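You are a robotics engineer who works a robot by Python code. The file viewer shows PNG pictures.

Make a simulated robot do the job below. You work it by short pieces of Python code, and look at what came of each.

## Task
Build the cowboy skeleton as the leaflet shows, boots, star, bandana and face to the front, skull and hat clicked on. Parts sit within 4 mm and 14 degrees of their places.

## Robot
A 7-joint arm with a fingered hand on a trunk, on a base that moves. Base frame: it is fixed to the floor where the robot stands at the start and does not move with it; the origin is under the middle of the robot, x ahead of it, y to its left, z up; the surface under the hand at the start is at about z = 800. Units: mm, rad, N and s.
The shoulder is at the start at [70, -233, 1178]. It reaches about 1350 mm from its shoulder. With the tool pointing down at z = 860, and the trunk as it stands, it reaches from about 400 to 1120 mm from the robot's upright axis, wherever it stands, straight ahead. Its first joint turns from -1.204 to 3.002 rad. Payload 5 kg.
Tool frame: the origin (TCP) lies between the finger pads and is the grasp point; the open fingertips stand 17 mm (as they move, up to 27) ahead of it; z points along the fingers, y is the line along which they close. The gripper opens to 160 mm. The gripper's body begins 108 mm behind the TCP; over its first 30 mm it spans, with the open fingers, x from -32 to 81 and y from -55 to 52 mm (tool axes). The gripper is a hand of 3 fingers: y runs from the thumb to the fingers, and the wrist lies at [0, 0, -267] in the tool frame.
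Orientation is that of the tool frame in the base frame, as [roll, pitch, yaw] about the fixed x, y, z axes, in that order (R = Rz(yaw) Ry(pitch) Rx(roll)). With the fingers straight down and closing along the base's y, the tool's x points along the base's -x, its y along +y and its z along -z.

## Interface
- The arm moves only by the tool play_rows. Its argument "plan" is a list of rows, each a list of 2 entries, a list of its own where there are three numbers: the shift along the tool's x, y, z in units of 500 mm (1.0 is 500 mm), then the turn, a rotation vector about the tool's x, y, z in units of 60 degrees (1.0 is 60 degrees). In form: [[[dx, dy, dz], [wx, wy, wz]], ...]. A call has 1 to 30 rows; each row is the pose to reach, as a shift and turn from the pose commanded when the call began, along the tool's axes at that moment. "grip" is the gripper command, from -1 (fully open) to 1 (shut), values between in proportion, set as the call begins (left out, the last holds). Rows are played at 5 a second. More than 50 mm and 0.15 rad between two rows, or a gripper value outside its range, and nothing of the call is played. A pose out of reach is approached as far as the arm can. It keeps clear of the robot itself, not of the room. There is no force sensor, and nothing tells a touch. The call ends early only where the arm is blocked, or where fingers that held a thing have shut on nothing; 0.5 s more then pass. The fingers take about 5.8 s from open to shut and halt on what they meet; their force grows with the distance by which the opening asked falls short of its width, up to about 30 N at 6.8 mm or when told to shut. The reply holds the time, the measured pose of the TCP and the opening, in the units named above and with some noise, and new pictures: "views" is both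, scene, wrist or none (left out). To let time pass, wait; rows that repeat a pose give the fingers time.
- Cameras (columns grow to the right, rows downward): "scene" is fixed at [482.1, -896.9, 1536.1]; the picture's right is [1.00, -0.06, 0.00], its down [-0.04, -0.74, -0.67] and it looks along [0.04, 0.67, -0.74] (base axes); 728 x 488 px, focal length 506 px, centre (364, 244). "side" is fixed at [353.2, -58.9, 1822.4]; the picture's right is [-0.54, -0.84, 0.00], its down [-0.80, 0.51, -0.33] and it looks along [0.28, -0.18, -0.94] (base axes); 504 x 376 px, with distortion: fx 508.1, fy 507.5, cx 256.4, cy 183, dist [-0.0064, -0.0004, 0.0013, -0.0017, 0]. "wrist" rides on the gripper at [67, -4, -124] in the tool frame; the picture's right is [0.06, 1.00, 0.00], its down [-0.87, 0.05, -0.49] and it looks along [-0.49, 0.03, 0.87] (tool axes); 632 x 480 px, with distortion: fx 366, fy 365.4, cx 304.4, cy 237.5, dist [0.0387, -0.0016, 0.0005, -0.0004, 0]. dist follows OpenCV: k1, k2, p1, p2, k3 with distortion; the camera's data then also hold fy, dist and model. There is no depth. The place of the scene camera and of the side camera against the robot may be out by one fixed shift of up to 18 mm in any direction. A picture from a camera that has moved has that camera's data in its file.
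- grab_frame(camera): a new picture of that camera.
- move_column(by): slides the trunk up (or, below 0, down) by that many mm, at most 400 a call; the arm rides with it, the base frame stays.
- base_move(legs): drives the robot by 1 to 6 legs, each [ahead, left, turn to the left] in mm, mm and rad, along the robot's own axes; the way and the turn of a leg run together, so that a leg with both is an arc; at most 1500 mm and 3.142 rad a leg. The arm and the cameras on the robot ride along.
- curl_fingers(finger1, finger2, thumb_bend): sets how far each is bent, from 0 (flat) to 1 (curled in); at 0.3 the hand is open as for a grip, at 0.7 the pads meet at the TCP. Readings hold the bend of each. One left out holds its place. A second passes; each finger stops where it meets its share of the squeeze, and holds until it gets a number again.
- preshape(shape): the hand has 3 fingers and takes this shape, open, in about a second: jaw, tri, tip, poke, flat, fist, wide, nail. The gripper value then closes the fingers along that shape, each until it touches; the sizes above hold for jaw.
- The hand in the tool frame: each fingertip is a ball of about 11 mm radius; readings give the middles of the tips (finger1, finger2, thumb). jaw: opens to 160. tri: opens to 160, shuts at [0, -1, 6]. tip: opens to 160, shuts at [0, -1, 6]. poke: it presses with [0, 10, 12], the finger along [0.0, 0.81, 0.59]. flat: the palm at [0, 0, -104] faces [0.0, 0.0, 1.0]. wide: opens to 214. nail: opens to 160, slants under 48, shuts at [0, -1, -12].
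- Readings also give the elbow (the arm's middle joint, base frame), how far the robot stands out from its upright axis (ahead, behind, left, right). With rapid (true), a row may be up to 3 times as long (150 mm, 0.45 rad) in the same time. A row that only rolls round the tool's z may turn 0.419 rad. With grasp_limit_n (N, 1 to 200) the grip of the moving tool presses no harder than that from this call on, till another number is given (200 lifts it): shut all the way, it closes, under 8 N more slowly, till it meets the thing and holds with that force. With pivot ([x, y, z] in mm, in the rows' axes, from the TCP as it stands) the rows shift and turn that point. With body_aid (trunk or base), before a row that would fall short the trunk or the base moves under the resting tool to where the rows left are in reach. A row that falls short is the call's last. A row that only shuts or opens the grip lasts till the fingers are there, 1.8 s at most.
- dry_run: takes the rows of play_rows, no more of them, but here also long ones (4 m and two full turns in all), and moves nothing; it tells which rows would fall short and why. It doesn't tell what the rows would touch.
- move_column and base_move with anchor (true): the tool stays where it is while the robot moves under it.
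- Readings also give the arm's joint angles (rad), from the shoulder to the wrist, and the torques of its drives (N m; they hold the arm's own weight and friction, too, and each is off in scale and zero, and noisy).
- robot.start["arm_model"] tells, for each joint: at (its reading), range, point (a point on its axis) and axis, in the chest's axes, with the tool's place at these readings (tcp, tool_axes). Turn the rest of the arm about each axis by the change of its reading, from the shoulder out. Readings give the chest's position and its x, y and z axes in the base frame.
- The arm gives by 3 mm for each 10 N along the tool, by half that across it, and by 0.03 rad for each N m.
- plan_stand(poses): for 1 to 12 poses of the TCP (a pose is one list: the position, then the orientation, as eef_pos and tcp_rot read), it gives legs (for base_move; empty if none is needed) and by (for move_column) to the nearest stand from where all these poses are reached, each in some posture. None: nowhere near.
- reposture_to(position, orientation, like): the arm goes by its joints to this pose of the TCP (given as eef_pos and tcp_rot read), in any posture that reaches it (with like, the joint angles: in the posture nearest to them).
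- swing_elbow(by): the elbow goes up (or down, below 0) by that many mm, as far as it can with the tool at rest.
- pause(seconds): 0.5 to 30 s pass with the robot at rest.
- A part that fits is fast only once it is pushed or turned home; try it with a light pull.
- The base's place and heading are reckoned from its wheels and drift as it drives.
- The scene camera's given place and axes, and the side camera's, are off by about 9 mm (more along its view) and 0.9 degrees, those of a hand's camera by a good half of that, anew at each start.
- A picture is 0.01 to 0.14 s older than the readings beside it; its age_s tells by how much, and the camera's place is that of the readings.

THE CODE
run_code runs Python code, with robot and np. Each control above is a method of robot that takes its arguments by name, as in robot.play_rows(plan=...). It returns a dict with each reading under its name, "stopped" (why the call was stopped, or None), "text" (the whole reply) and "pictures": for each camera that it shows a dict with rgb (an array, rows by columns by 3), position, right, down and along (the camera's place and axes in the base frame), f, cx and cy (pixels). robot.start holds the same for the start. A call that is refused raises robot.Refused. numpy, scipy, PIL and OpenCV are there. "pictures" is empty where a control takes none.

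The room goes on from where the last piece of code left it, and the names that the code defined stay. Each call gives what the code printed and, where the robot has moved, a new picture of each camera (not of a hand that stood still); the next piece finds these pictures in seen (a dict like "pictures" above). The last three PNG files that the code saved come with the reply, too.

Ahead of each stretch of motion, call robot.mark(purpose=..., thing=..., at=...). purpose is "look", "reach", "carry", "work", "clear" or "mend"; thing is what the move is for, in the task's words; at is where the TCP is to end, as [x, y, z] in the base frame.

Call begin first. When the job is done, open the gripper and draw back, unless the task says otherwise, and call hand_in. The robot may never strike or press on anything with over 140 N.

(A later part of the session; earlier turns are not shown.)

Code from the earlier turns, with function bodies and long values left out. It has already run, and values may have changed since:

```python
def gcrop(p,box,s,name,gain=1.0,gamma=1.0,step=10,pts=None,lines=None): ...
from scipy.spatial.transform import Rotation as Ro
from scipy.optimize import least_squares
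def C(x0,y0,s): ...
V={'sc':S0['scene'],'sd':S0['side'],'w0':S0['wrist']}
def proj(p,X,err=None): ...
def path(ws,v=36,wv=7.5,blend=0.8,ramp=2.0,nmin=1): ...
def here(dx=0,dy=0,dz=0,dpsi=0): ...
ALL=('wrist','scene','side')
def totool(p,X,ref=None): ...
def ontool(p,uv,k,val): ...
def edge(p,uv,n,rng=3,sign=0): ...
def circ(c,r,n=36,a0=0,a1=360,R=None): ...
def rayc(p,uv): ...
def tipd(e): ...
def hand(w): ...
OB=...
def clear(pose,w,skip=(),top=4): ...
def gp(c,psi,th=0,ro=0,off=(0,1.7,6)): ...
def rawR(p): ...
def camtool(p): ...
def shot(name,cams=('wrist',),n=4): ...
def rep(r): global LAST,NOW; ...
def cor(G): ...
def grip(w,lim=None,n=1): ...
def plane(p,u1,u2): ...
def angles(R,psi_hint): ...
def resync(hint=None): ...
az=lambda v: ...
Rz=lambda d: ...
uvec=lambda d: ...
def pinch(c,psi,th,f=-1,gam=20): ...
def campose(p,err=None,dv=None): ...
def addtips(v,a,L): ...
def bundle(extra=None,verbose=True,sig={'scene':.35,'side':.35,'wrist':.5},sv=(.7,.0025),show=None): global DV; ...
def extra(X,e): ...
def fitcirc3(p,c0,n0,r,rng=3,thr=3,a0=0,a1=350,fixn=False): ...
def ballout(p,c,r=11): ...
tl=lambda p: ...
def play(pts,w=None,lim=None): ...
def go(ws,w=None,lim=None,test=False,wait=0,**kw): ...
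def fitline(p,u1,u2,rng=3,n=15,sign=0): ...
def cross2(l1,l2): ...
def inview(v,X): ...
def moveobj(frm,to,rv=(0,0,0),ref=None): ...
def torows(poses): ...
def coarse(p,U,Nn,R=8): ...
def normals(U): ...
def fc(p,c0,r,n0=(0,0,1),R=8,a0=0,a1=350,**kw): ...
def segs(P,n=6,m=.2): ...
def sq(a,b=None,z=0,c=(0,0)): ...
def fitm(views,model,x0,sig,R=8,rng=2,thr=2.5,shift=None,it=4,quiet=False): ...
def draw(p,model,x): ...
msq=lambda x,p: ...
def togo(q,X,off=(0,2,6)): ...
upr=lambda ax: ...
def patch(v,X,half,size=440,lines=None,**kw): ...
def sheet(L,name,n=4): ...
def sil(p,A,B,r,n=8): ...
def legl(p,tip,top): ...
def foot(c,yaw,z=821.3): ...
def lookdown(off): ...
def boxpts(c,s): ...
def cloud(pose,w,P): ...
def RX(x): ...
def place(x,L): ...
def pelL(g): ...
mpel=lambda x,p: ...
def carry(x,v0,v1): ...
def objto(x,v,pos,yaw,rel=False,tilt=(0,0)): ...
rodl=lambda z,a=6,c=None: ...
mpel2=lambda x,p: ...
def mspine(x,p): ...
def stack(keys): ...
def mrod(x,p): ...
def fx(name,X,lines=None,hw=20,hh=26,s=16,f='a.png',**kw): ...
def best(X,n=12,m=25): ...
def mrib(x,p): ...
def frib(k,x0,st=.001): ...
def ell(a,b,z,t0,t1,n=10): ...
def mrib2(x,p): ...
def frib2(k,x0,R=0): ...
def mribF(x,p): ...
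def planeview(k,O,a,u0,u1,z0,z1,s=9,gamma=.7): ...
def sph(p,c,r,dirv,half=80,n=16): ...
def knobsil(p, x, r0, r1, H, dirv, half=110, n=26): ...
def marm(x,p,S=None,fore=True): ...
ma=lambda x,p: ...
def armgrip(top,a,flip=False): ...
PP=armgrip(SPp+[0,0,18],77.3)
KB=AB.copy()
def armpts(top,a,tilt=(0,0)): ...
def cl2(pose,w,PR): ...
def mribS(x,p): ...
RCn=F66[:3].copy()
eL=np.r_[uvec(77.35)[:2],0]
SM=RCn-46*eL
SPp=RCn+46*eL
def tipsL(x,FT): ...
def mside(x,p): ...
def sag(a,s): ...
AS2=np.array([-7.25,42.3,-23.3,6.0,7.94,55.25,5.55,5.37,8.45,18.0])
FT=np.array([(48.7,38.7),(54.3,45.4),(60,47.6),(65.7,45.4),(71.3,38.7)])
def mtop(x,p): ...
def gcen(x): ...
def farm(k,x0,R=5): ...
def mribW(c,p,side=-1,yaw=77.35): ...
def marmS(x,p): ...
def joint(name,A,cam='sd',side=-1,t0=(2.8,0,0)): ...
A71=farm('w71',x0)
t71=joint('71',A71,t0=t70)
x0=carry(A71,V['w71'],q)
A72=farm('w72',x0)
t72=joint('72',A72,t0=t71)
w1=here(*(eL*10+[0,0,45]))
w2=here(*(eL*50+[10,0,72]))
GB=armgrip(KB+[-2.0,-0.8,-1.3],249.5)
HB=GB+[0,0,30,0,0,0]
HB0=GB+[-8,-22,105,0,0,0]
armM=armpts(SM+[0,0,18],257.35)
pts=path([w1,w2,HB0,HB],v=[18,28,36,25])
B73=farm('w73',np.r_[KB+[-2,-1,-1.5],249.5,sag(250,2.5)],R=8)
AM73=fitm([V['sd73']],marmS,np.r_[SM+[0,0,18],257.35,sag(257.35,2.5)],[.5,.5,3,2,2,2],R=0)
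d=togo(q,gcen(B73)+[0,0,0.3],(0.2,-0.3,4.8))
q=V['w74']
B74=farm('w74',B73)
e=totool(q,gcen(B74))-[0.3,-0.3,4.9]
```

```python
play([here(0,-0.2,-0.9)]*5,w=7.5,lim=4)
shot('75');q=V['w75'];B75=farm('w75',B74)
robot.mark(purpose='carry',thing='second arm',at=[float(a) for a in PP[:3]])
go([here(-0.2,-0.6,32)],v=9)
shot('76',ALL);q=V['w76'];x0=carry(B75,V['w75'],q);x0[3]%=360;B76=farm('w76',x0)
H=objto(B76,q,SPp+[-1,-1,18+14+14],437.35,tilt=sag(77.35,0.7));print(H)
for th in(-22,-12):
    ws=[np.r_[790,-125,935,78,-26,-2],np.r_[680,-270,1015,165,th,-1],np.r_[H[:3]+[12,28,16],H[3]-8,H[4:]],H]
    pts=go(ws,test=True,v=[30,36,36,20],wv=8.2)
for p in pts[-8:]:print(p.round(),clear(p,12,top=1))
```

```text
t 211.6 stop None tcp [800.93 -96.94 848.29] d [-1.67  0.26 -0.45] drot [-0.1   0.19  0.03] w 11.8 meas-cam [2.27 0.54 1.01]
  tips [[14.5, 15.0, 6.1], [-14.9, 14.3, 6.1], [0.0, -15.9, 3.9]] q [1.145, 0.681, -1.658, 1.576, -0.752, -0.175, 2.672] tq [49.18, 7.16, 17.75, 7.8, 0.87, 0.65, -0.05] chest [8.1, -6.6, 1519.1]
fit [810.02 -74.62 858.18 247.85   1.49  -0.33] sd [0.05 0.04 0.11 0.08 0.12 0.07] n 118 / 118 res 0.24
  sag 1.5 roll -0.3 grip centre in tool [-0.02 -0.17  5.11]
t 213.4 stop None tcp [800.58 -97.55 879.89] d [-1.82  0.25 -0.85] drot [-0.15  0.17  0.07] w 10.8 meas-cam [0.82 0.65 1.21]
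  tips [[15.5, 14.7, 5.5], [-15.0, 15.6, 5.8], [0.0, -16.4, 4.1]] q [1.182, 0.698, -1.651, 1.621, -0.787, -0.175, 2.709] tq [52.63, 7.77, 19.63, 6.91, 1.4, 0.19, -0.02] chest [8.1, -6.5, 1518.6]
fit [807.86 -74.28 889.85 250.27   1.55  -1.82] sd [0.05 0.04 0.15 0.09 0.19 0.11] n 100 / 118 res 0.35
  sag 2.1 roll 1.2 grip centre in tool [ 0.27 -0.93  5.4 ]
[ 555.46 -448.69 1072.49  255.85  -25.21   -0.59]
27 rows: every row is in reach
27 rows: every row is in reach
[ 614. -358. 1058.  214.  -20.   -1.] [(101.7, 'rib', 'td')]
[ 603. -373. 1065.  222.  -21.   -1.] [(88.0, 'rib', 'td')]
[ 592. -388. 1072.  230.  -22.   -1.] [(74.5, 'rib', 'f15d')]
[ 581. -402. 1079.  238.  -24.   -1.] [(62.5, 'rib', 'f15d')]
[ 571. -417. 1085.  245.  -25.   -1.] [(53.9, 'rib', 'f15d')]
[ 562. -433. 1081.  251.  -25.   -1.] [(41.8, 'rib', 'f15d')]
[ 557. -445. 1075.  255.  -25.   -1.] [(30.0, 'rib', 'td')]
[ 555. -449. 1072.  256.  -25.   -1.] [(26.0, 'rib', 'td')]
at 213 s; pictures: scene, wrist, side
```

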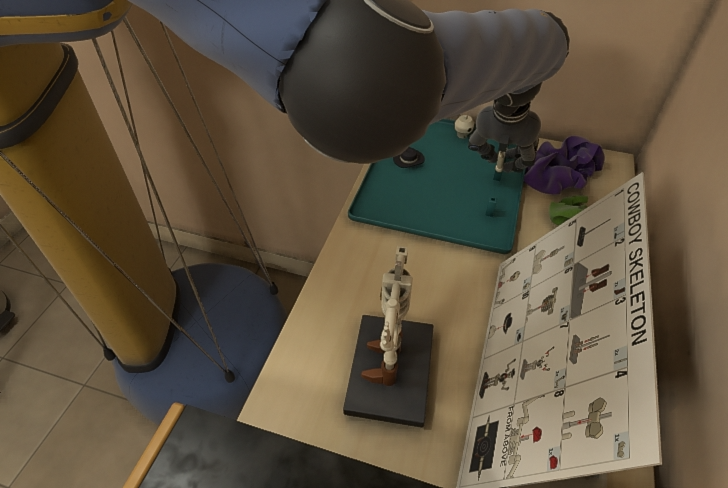

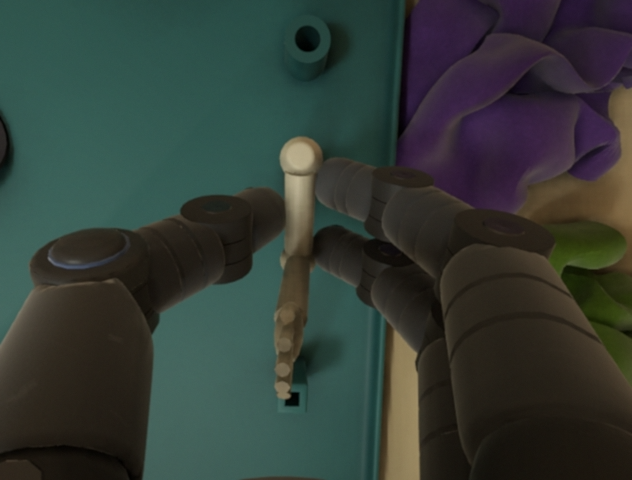

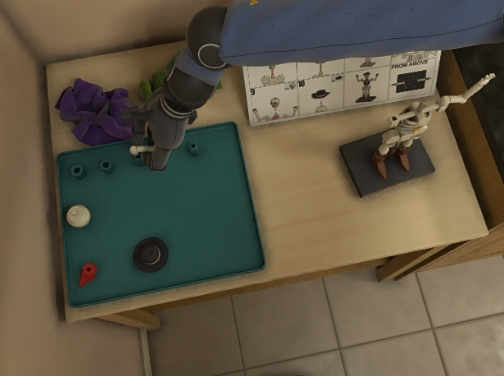

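```python
def score(p,L):
    s=0
    for c in L:
        U=proj(p,c)
        for u,n in zip(U,normals(U)):
            e,m=edge(p,u,n,1.3);s+=min(m,10)*np.exp(-((e-u)@n)**2/.5)
    return s
def farm(k,x0,R=0):
    p=V[k];c=[];x0=np.array(x0,float)
    for a in(-6,-4,-2,0,2,4,6):
        Q=Ro.from_rotvec(np.radians(a)*RX(x0)@[34.3,0,-16.05]/37.9).as_matrix();g=gcen(x0);R_=Q@RX(x0)
        s=least_squares(lambda a:Ro.from_matrix(RX(np.r_[0,0,0,a]).T@R_).as_rotvec(),x0[3:6])
        y=fitm([p],mtop,np.r_[g+Q@(x0[:3]-g),s.x],[3,3,2,3,3,3],R=R,quiet=True,rng=3);c.append((score(p,mtop(y,p)),y))
    y=fitm([p],mtop,max(c,key=lambda a:a[0])[1],[3,3,2,3,3,3],R=0);y[3]%=360
    print('  sag %.1f roll %.1f'%(y[4:6]@sag(y[3],1),y[4:6]@uvec(y[3])[:2]),'grip centre in tool',totool(p,gcen(y)));return y
B76=farm('w76',B76)
assert abs(B76[4:6]@uvec(B76[3])[:2])<7
H=objto(B76,q,SPp+[-1,-1,18+14+14],437.35,tilt=sag(77.35,0.7));print(H)
ws=[np.r_[790,-125,935,78,-26,-2],np.r_[680,-270,1015,165,-20,0],np.r_[H[:3]+[12,28,16],H[3]-8,H[4:]],H]
go(ws,test=True,v=[30,36,36,20],wv=8.0)
go(ws,v=[30,36,36,20],wv=8.0)
shot('77',ALL);q=V['w77'];x0=carry(B76,V['w76'],q);print(x0);B77=farm('w77',x0)
sheet([gcrop(V[k],(200,0,400,420),2,None,step=20,lines=draw(V[k],mtop,y)) for k,y in(('w76',B76),('w77',B77))],'c.png')
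sheet([patch(k,SPp+[0,0,25],45,600,gamma=.7,lines=marmS(B77,V[k])+msq(np.r_[SPp,77.3,7.4],0)+place(B77,sq(6.8,z=-32))) for k in('sc77','sd77')],'b.png')
```

```text
fit [807.52 -74.03 889.25 249.06   0.47  -4.97] sd [0.04 0.04 0.11 0.08 0.12 0.08] n 114 / 118 res 0.27
  sag 2.2 roll 4.5 grip centre in tool [ 0.12 -0.99  6.01]
[ 555.07 -448.51 1073.05  255.49  -25.02    3.07]
28 rows: every row is in reach
t 219.6 stop None tcp [ 555.24 -447.19 1072.96] d [ 0.17  1.32 -0.09] drot [-0.17 -0.3  -0.1 ] w 9.2 meas-cam [-0.24  0.29  0.04]
  tips [[15.5, 15.1, 6.6], [-14.7, 14.9, 5.9], [-0.2, -16.1, 5.5]] q [1.99, 0.771, -2.468, 2.201, -1.361, -0.157, -0.01] tq [43.66, -10.48, 12.86, 1.57, -1.55, -0.2, -0.07] chest [5.4, -6.0, 1519.0]
[ 550.94 -471.52 1081.84   77.25   -0.86   -0.15]
fit [ 549.7  -471.8  1080.8    77.09    0.21   -2.35] sd [0.05 0.04 0.12 0.08 0.13 0.07] n 115 / 118 res 0.31
  sag -0.7 roll -2.2 grip centre in tool [ 0.11 -0.34  6.45]
at 220 s; pictures: scene, wrist, side, c.png, b.png
```

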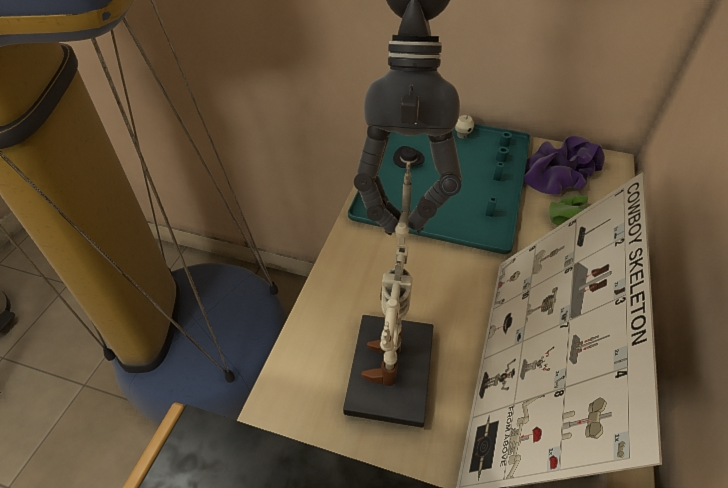

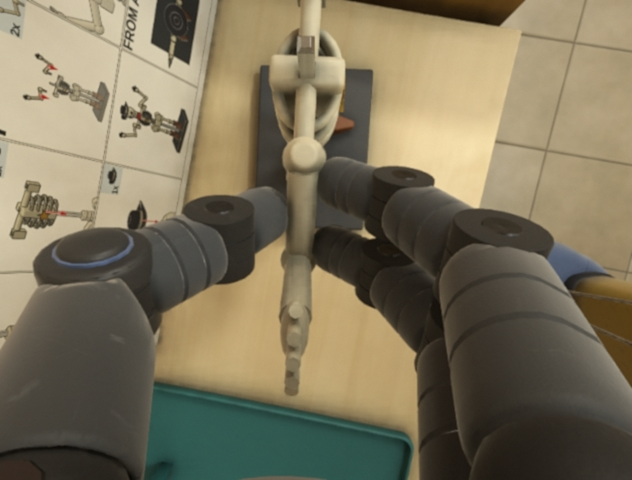

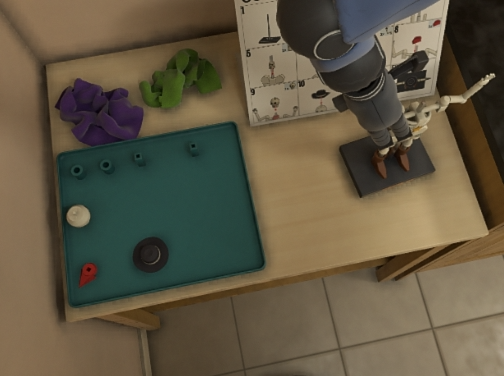

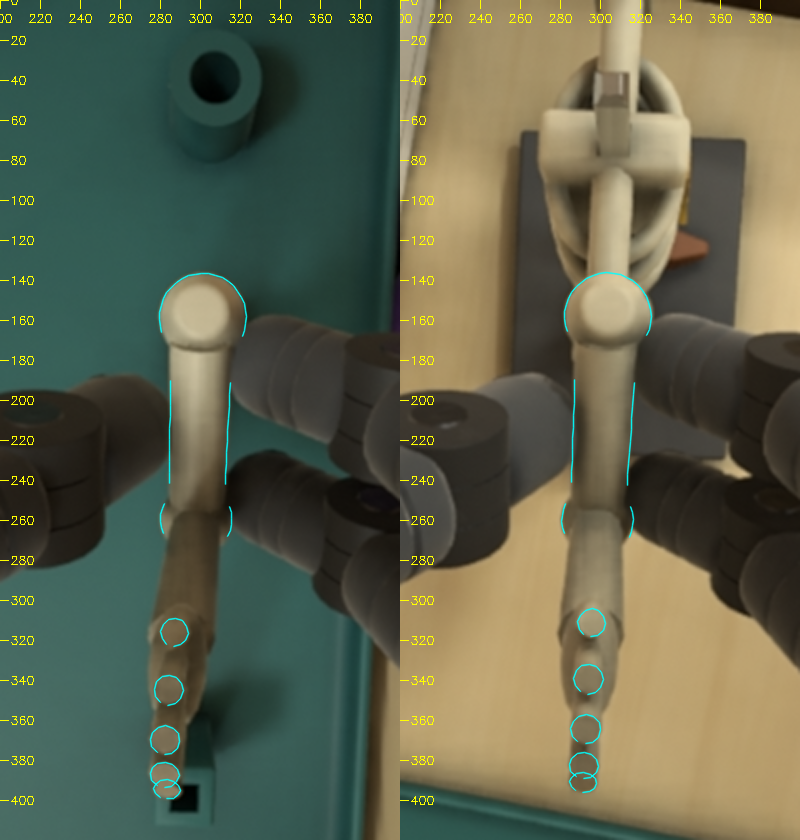

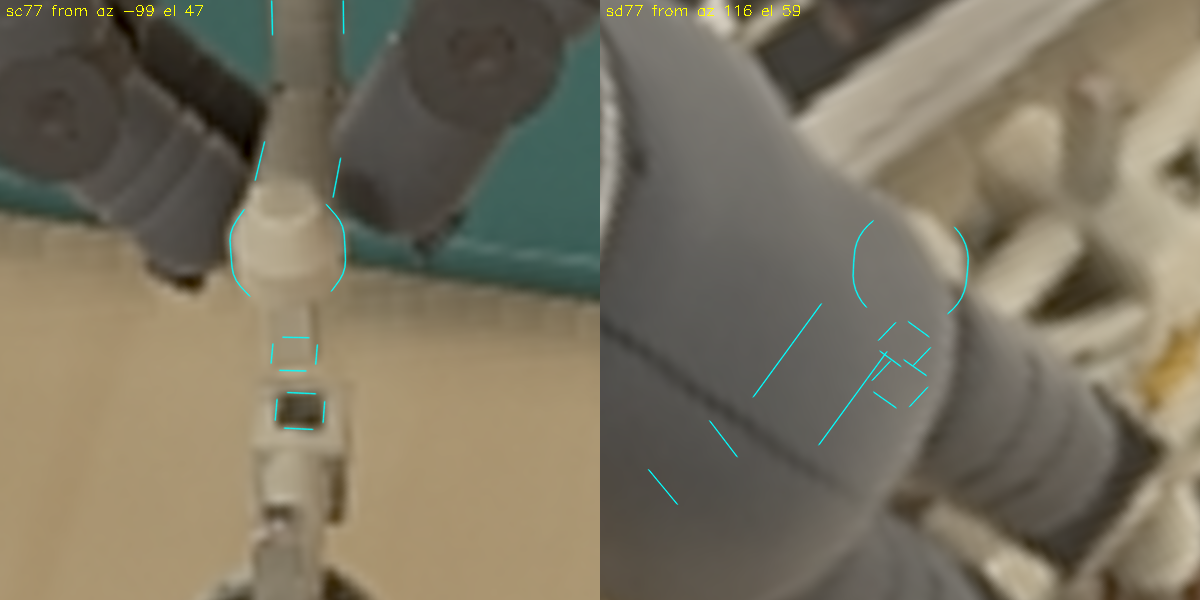

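```python
_marmS=marmS
def marmS(x,p): return _marmS(x,p)+(place(x,[circ((0,0,0),5.37,16)])+tipsL(x,FT)[:3] if p['cam']=='scene' else [])
t77=joint('77',B77,'sc',1,(0,1,-1))
print(totool(V['w72'],RCn-t72),totool(V['w72'],A72[:3]))
```

```text
fit [0.02 1.34 0.22] sd [0.05 0.08 0.15] n 156 / 156 res 0.34
top-socket [-2.15  1.41 45.14] tip-socket [-0.83  1.53 13.17]
[60.03 -1.29 37.85] [26.32 -0.47  2.35]
at 220 s; pictures: a.png
```

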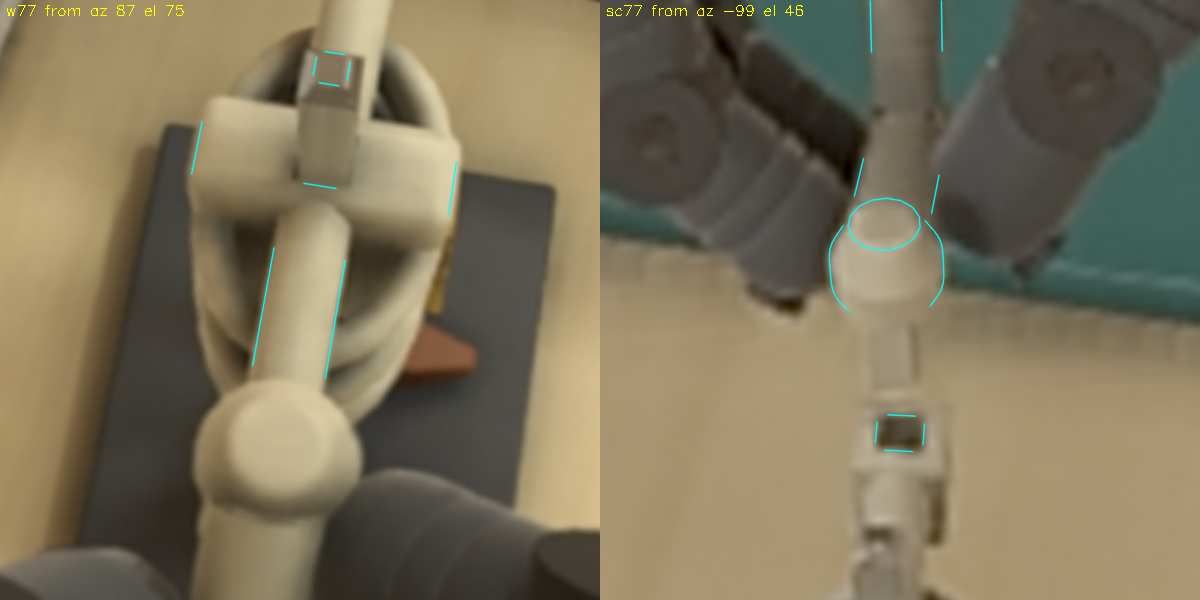

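```python
tip=place(B77,[np.array([0,0,-32.])])[0]
go([moveobj(tip,tip+[0.4,-1.7,-9.5],(-0.7,2.4,0.25))],v=8)
shot('78',ALL);q=V['w78'];B78=farm('w78',carry(B77,V['w77'],q))
t78=joint('78',B78,'sc',1,t77)
```

```text
t 220.6 stop None tcp [ 557.39 -447.93 1063.2 ] d [1.02 1.96 0.14] drot [-0.07 -0.3   0.22] w 9.2 meas-cam [-0.59 -1.07 -0.4 ]
  tips [[15.5, 15.1, 6.6], [-14.7, 14.9, 5.9], [-0.2, -16.1, 5.5]] q [1.965, 0.752, -2.468, 2.166, -1.365, -0.131, -0.04] tq [43.92, -9.15, 12.19, 1.67, -1.62, -0.27, -0.01] chest [5.5, -6.2, 1519.0]
fit [ 552.5  -472.5  1071.47   77.74   -0.42    0.1 ] sd [0.04 0.04 0.12 0.08 0.13 0.07] n 115 / 118 res 0.29
  sag 0.4 roll 0.0 grip centre in tool [ 0.08 -0.37  6.51]
fit [-0.25  0.95  0.11] sd [0.05 0.1  0.15] n 156 / 156 res 0.36
top-socket [ 0.39  0.31 35.7 ] tip-socket [0.33 0.08 3.7 ]
at 221 s; pictures: scene, wrist, side, a.png
```

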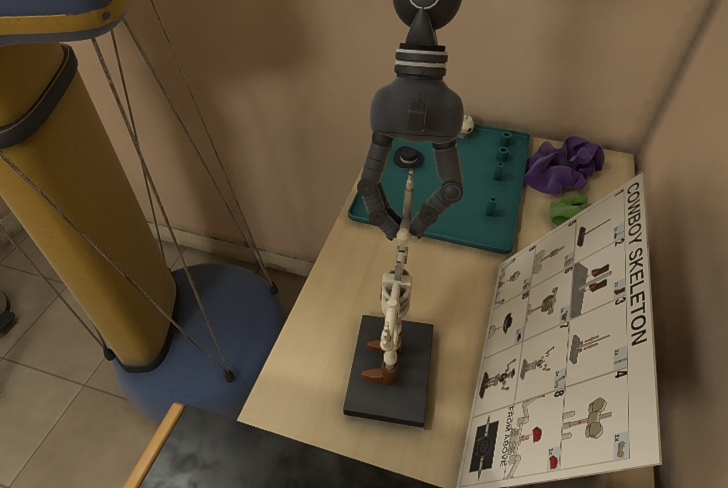

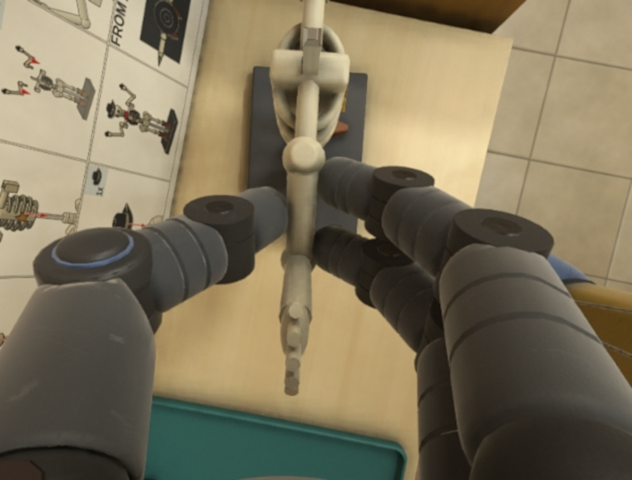

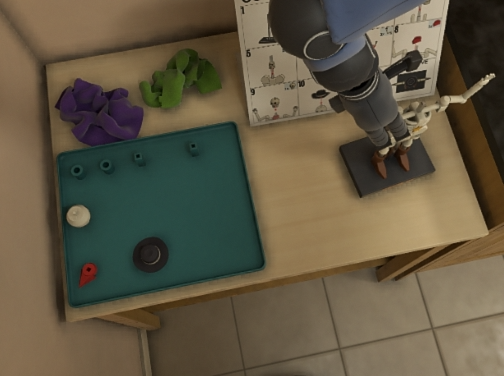

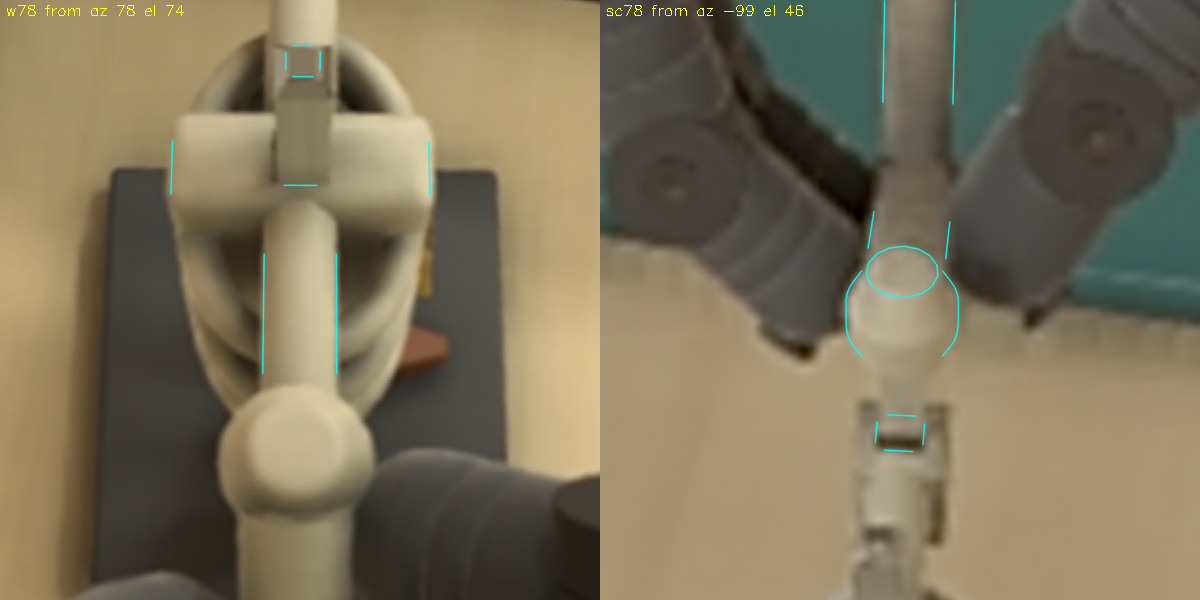

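```python
go([here(-0.2,-0.5,-2.5),here(-0.2,-0.5,-17)],v=[3,4],blend=.4)
shot('79',ALL);q=V['w79'];B79=farm('w79',carry(B78,V['w78'],q))
t79=joint('79',B79,'sc',1,t78)
BN=np.array([666,119,815.]);Bv=best(BN,30,12);print(Bv)
def vis(k,X):
    p=V[k];u=proj(p,X).round().astype(int);c=p['f32'][u[1]-4:u[1]+5,u[0]-4:u[0]+5].mean((0,1));return c[0]>1.6*c[1]
ks=[b[1] for b in Bv if vis(b[1],BN)];print(ks)
V['sdT']=stack(['sd62','sd63','sd64','sd70','sd71','sd72','sd77','sd78','sd79']);V['scT']=stack(['sc48','sc48b','sc50','sc51'])
sheet([patch(k,BN,32,380,gamma=.6) for k in ks[:10]+['sdT','scT']],'b.png')
```

```text
t 222.5 stop None tcp [ 556.48 -448.28 1046.9 ] d [0.31 2.11 0.85] drot [-0.05 -0.34  0.25] w 7.1 meas-cam [ 0.32 -0.92  0.2 ]
  tips [[14.3, 11.0, 7.0], [-14.7, 14.7, 6.4], [-0.3, -13.6, 4.4]] q [1.934, 0.749, -2.47, 2.15, -1.353, -0.154, -0.04] tq [44.95, -7.31, 11.72, 2.5, -1.64, -0.29, -0.09] chest [5.3, -6.1, 1519.0]
fit [ 550.23 -472.74 1058.76   78.65    2.21   -6.13] sd [0.07 0.07 0.4  0.12 0.29 0.09] n 68 / 118 res 0.61
  sag -3.4 roll -5.6 grip centre in tool [ 1.72 -0.02  1.56]
fit [0.15 3.71 6.53] sd [0.06 0.11 0.2 ] n 117 / 156 res 1.06
top-socket [-1.48  2.84 29.41] tip-socket [ 1.93  4.07 -2.38]
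[(288, 'w4', [415.0, 339.0]), (299, 'w3', [408.0, 305.0]), (319, 'w35', [592.0, 287.0]), (329, 'w36', [583.0, 272.0]), (342, 'w34', [564.0, 241.0]), (355, 'w2', [392.0, 267.0]), (428, 'w0', [531.0, 97.0]), (428, 'w1', [531.0, 98.0]), (571, 'w11', [220.0, 444.0]), (572, 'w10', [223.0, 440.0]), (609, 'w9', [243.0, 301.0]), (640, 'w12', [186.0, 423.0]), (674, 'w5', [109.0, 326.0]), (735, 'w56', [375.0, 451.0]), (781, 'w65', [337.0, 425.0]), (789, 'w14', [160.0, 464.0]), (793, 'w13', [167.0, 436.0]), (805, 'w38', [127.0, 425.0]), (816, 'w37', [140.0, 402.0]), (824, 'w53', [321.0, 454.0]), (835, 'w16', [177.0, 444.0]), (835, 'w63', [293.0, 444.0]), (837, 'w52', [316.0, 441.0]), (848, 'w62', [293.0, 428.0]), (859, 'w39', [152.0, 411.0])]
['w35', 'w36', 'w0', 'w1', 'w11', 'w10', 'w12', 'w56', 'w65', 'w14', 'w13', 'w53', 'w16', 'w63', 'w52', 'w62', 'w39']
at 222 s; pictures: scene, wrist, side, a.png, b.png
```

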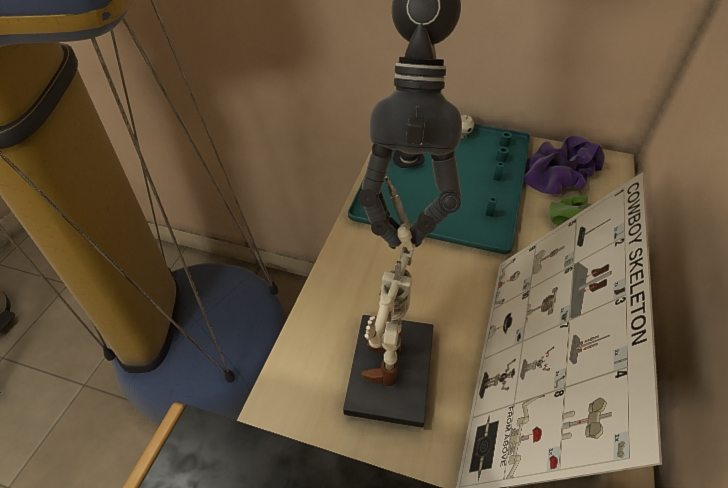

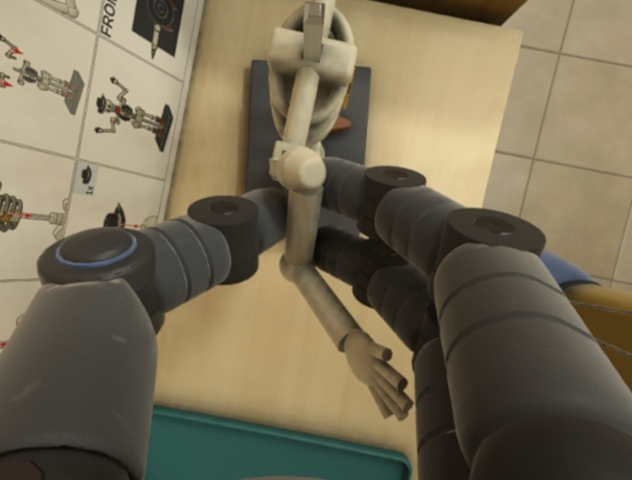

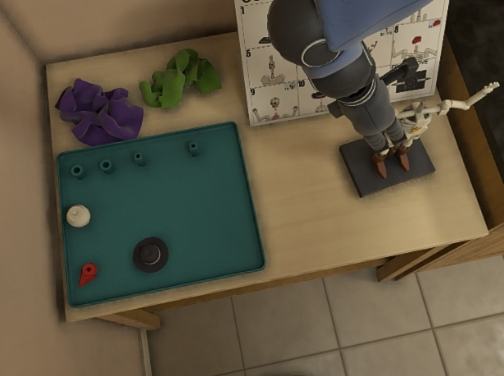

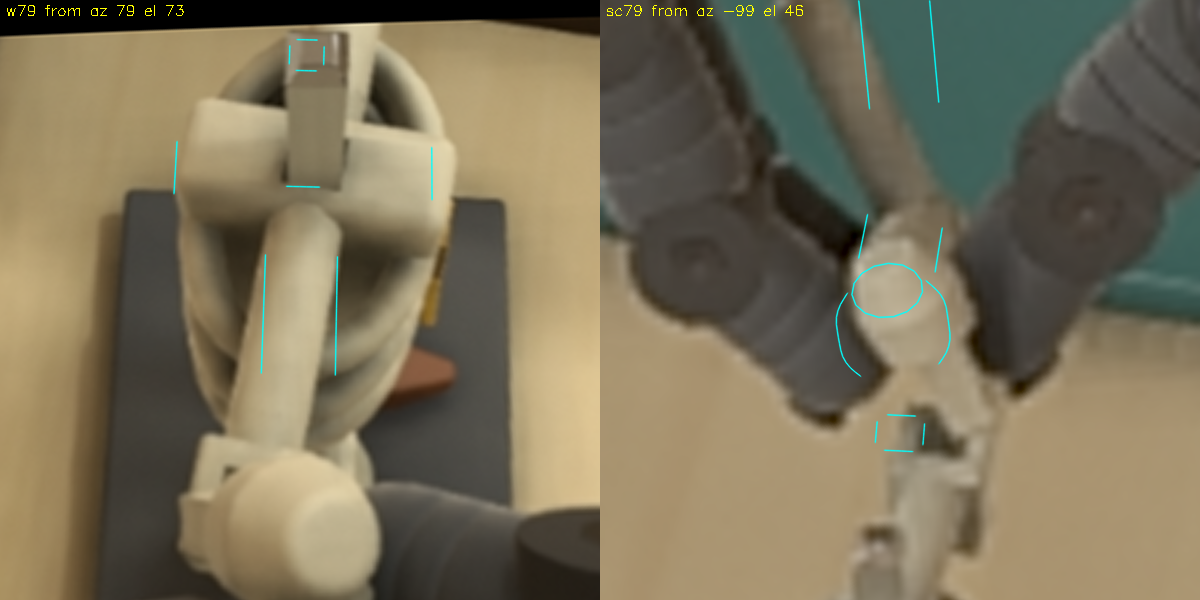

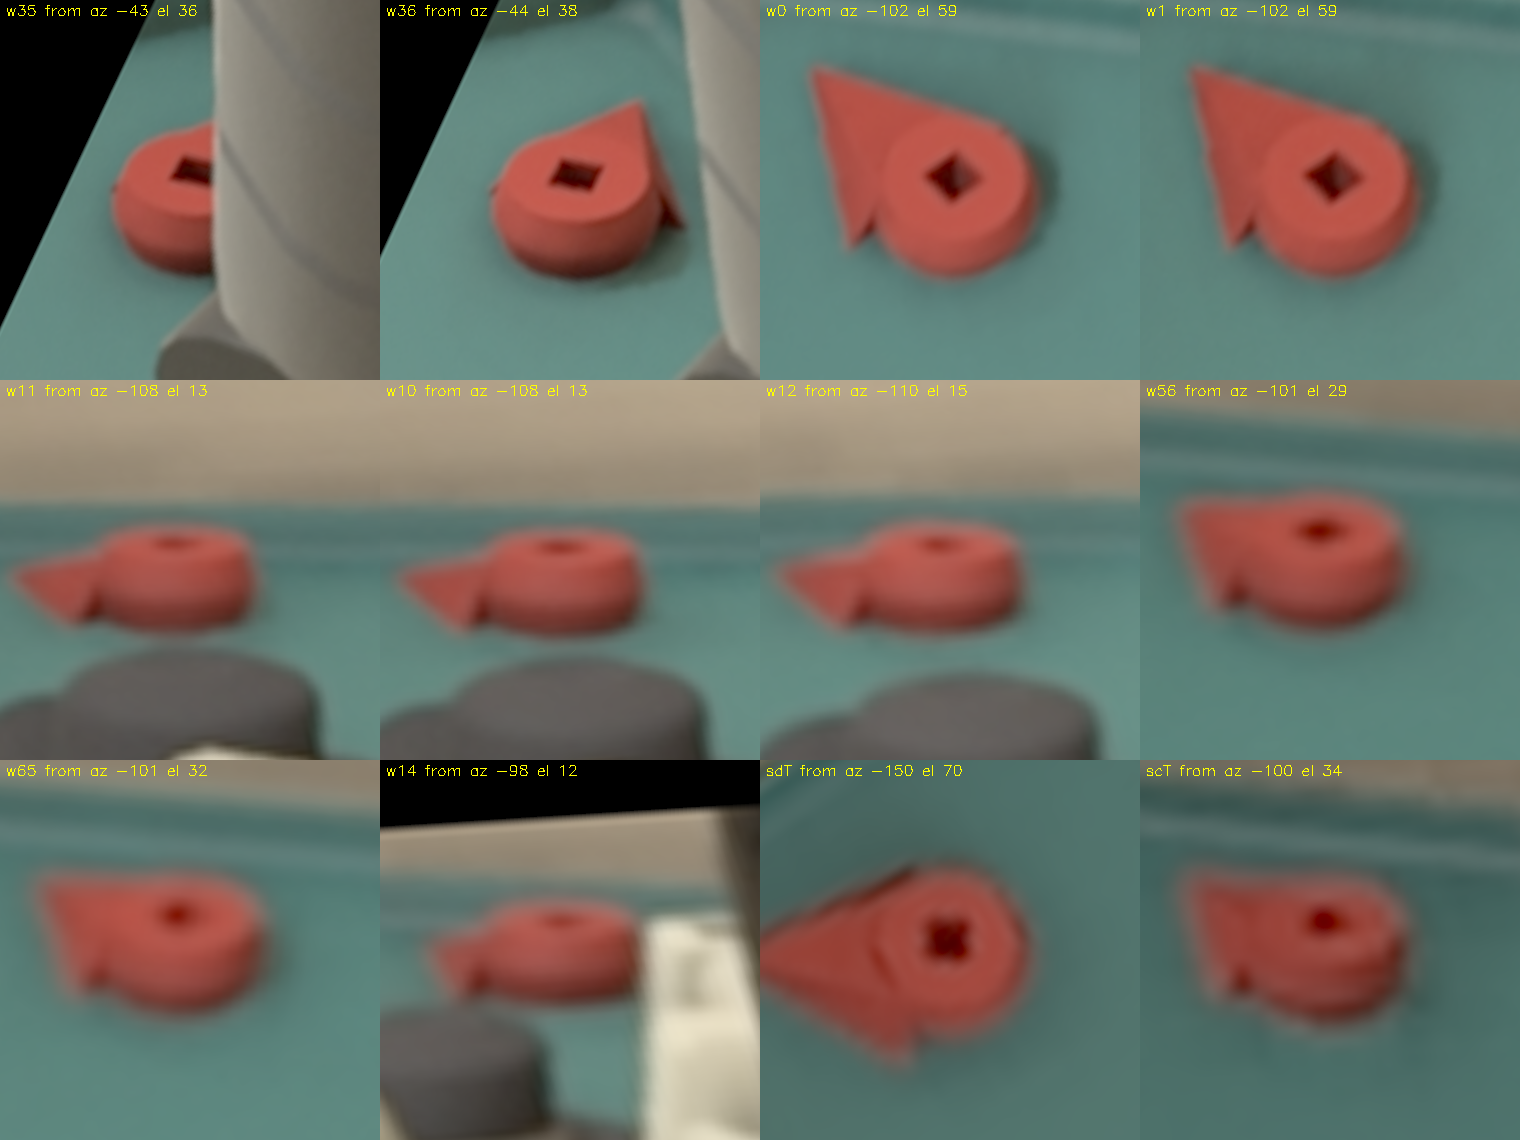

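```python
gcrop(q,(240,110,440,440),3,'a.png',step=20,gamma=.8)
sheet([patch(k,SPp+[0,0,12],28,600,gamma=.9) for k in('sc77','sc78','sc79')],'b.png')
sheet([patch(k,SM+[0,0,0],90,600,gamma=.8) for k in('sc78','sc79','sd78','sd79')],'c.png',2)
print(LAST['text'])
```

```text
time: 222.5
eef_pos: [556.8, -449.2, 1047.1]
tcp_rot: [-3.127, -0.461, -1.8]
grip_width: 7.1
shape: jaw
bend: [0.69, 0.68, 0.68]
fingertips: [[14.3, 11.0, 7.0], [-14.7, 14.7, 6.4], [-0.3, -13.6, 4.4]]
joint angles: [1.934, 0.749, -2.47, 2.15, -1.353, -0.154, -0.04]
joint torques: [44.95, -7.31, 11.72, 2.5, -1.64, -0.29, -0.09]
elbow: [480.4, -599.5, 1643.4]
joints allow a turn about the tool's z of: [2.967, -2.967]
trunk travel left (down, up): [-910.0, 30.0]
robot x, y, heading: [-1.3, -0.1, 0.005]
stands out: [670.0, 280.0, 280.0, 703.0]
chest position: [5.3, -6.1, 1519.0]
chest axes: [[1.0, 0.0, -0.0041], [0.0001, 1.0, 0.0044], [0.0041, -0.0044, 1.0]]
at 222 s; pictures: a.png, b.png, c.png
```

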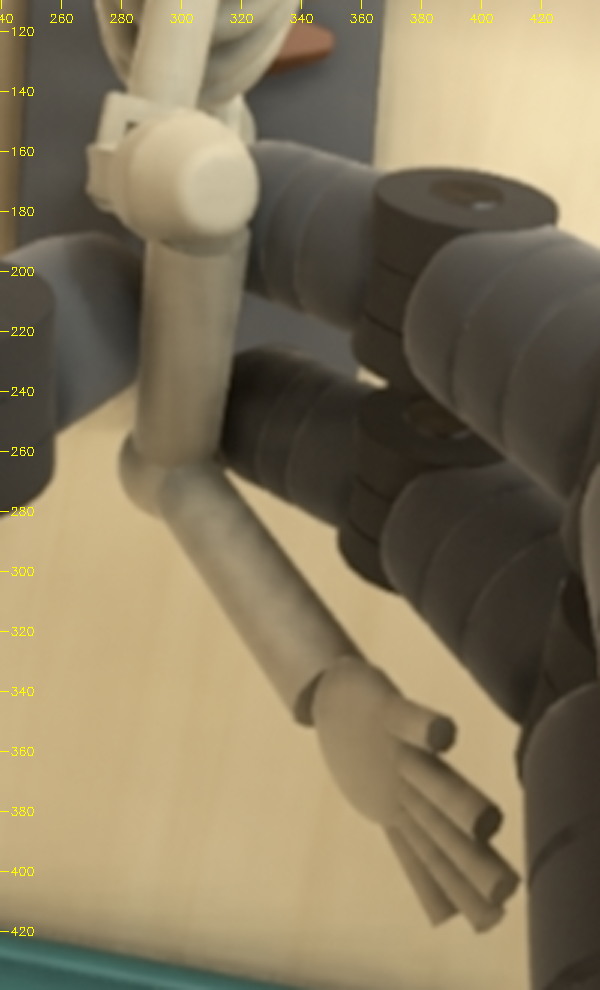

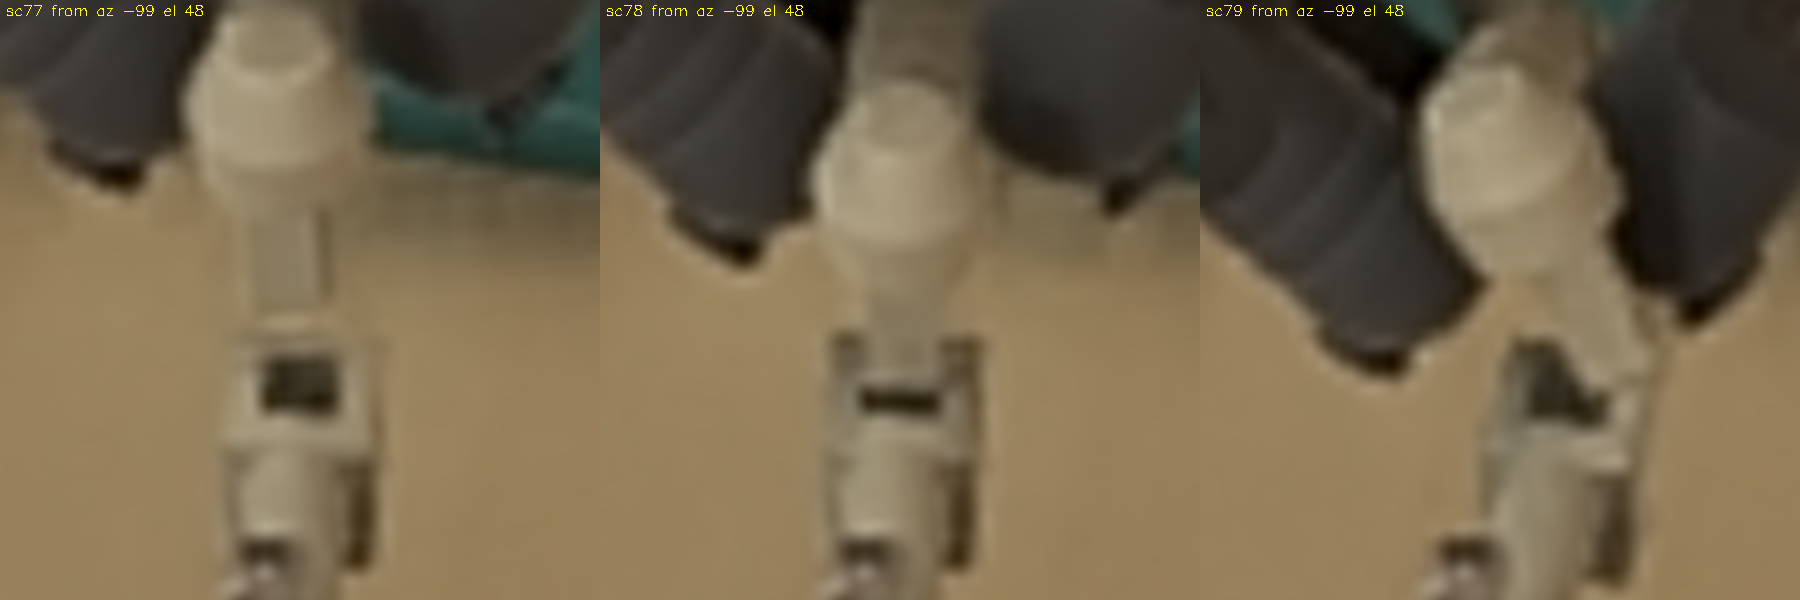

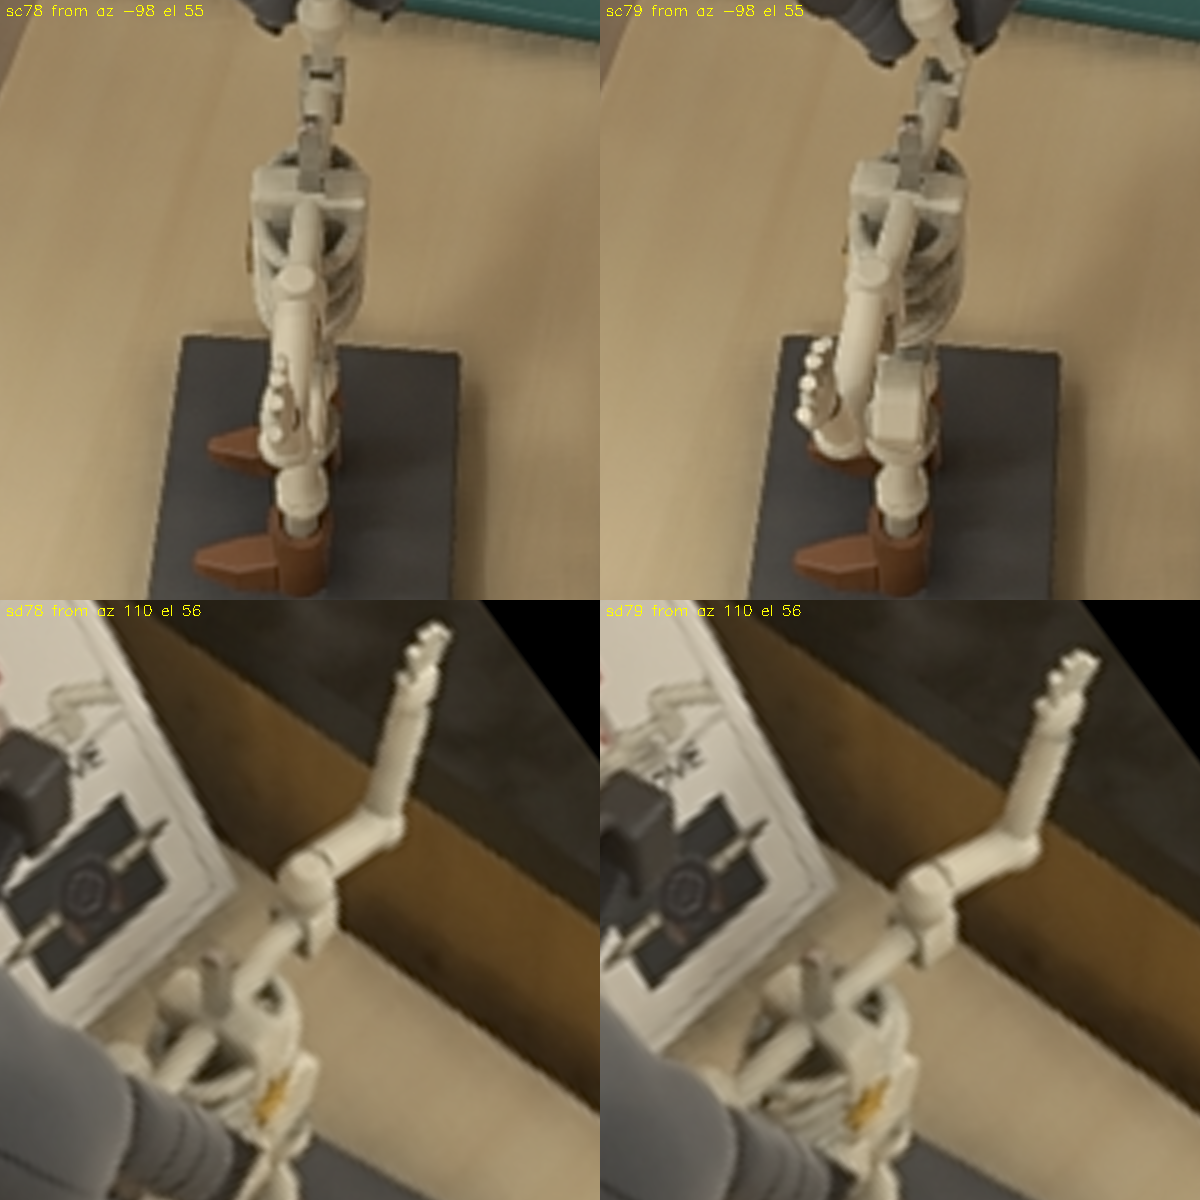

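```python
def x6(p,R,hint=None):
    s=least_squares(lambda a:Ro.from_matrix(RX(np.r_[0,0,0,a]).T@R).as_rotvec(),[az(R[:,0]),0,0]);return np.r_[p,s.x]
c=C(240,110,3)
MP=np.array([(0,0,0),(42.3,0,-23.3),(48.7,0,38.7),(54.3,0,45.4),(60,0,47.6),(65.7,0,45.4),(71.3,0,38.7)])
UV=np.array([c(215,191),c(172,470),c(441,733),c(487,823),c(505,888),c(488,920),c(446,917)])
s=least_squares(lambda x:(proj(q,place(x,[MP])[0])-UV).ravel(),B79);print(s.x,s.fun.round(1))
def mroll(x,p):
    z0,ue,ze,ru,re,uw,rf,r0,r1,Hk=AS2;R=RX(x);W=lambda u,z:x[:3]+R@np.array([u,0,z]);A=W(8,z0);E=W(ue,ze);Wr=W(uw,16)
    return sil(p,A+(E-A)*.12,A+(E-A)*.75,ru,10)+sil(p,E+(Wr-E)*.35,E+(Wr-E)*.85,rf,10)+[knobsil(p,x,r0,r1,Hk,-R[:,0])]+tipsL(x,FT)[:3]
B79=fitm([q],mroll,s.x,[2,2,2,3,3,3],R=0)
def inhand(k,x):
    p=V[k];T=lambda u,z:totool(p,x[:3]+RX(x)@[u,0,z])
    A=T(8,-7.25);E=T(42.3,-23.3);print(k,'knob',T(0,-9),'A',A,'E',E,'hand',T(60,30))
    for t in p['tips']:
        s=np.clip((t-A)@(E-A)/((E-A)@(E-A)),0,1);v=t-(A+s*(E-A));print('   tip',t,'s %.2f'%s,'v',v,'d %.1f'%np.linalg.norm(v),'knob %.1f elbow %.1f'%(np.linalg.norm(t-T(0,-9)),np.linalg.norm(t-E)))
inhand('w72',A72);inhand('w78',B78);inhand('w79',B79)
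sheet([gcrop(q,(240,110,440,440),3,None,step=20,gamma=.8,lines=draw(q,mroll,B79)+[proj(q,c) for L in(32,36) for c in place(B79,sq(6.8,z=-L))])],'a.png')
sheet([patch(k,SPp+[0,0,12],28,700,gamma=.9,lines=mroll(x,V[k])+[c for L in(32,) for c in place(x,sq(6.8,z=-L))]) for k,x in(('sc78',B78+np.r_[t78,0,0,0]),('sc79',B79+np.r_[t78,0,0,0]))],'b.png')
```

```text
[ 550.24 -464.29 1067.71   89.89  -15.82  -22.77] [ 0.2  0.5 -0.3 -0.7 -0.4 -0.1 -0.  -0.3 -0.3 -0.2  0.5  0.1  0.4  0.6]
fit [ 550.35 -464.14 1067.73   90.47  -16.42  -22.42] sd [0.06 0.07 0.12 0.1  0.25 0.14] n 102 / 102 res 0.41
w72 knob [22.65 -0.7  10.56] A [16.06 -0.52  5.69] E [-21.8   -0.34   6.33] hand [-16.18   1.31 -49.52]
   tip [14.4 15.5  5.3] s 0.05 v [ 0.07 16.01 -0.42] d 16.0 knob 18.9 elbow 39.5
   tip [-15.3  14.8   5.7] s 0.83 v [ 0.06 15.17 -0.53] d 15.2 knob 41.3 elbow 16.5
   tip [  0.4 -15.8   3.5] s 0.41 v [ -0.11 -15.36  -2.46] d 15.6 knob 27.8 elbow 27.2
w78 knob [22.19 -0.62 11.78] A [15.76 -0.59  6.72] E [-22.11  -0.06   6.21] hand [-14.81  -0.77 -49.47]
   tip [15.5 15.1  6.6] s 0.01 v [ 0.22 15.68 -0.11] d 15.7 knob 17.9 elbow 40.5
   tip [-14.7  14.9   5.9] s 0.81 v [ 0.22 15.06 -0.41] d 15.1 knob 40.5 elbow 16.7
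   tip [ -0.2 -16.1   5.5] s 0.42 v [ -0.21 -15.73  -1.01] d 15.8 knob 27.9 elbow 27.2
w79 knob [22.26 -1.56 -3.34] A [14.89  0.51 -6.26] E [-22.05  -0.32   2.03] hand [-27.12  24.67 -48.  ]
   tip [14.3 11.   7. ] s 0.09 v [ 2.58 10.56 12.55] d 16.6 knob 18.1 elbow 38.4
   tip [-14.7  14.7   6.4] s 0.83 v [ 0.97 14.88  5.8 ] d 16.0 knob 41.5 elbow 17.3
   tip [ -0.3 -13.6   4.4] s 0.46 v [  1.84 -13.73   6.83] d 15.4 knob 26.7 elbow 25.6
at 222 s; pictures: a.png, b.png
```

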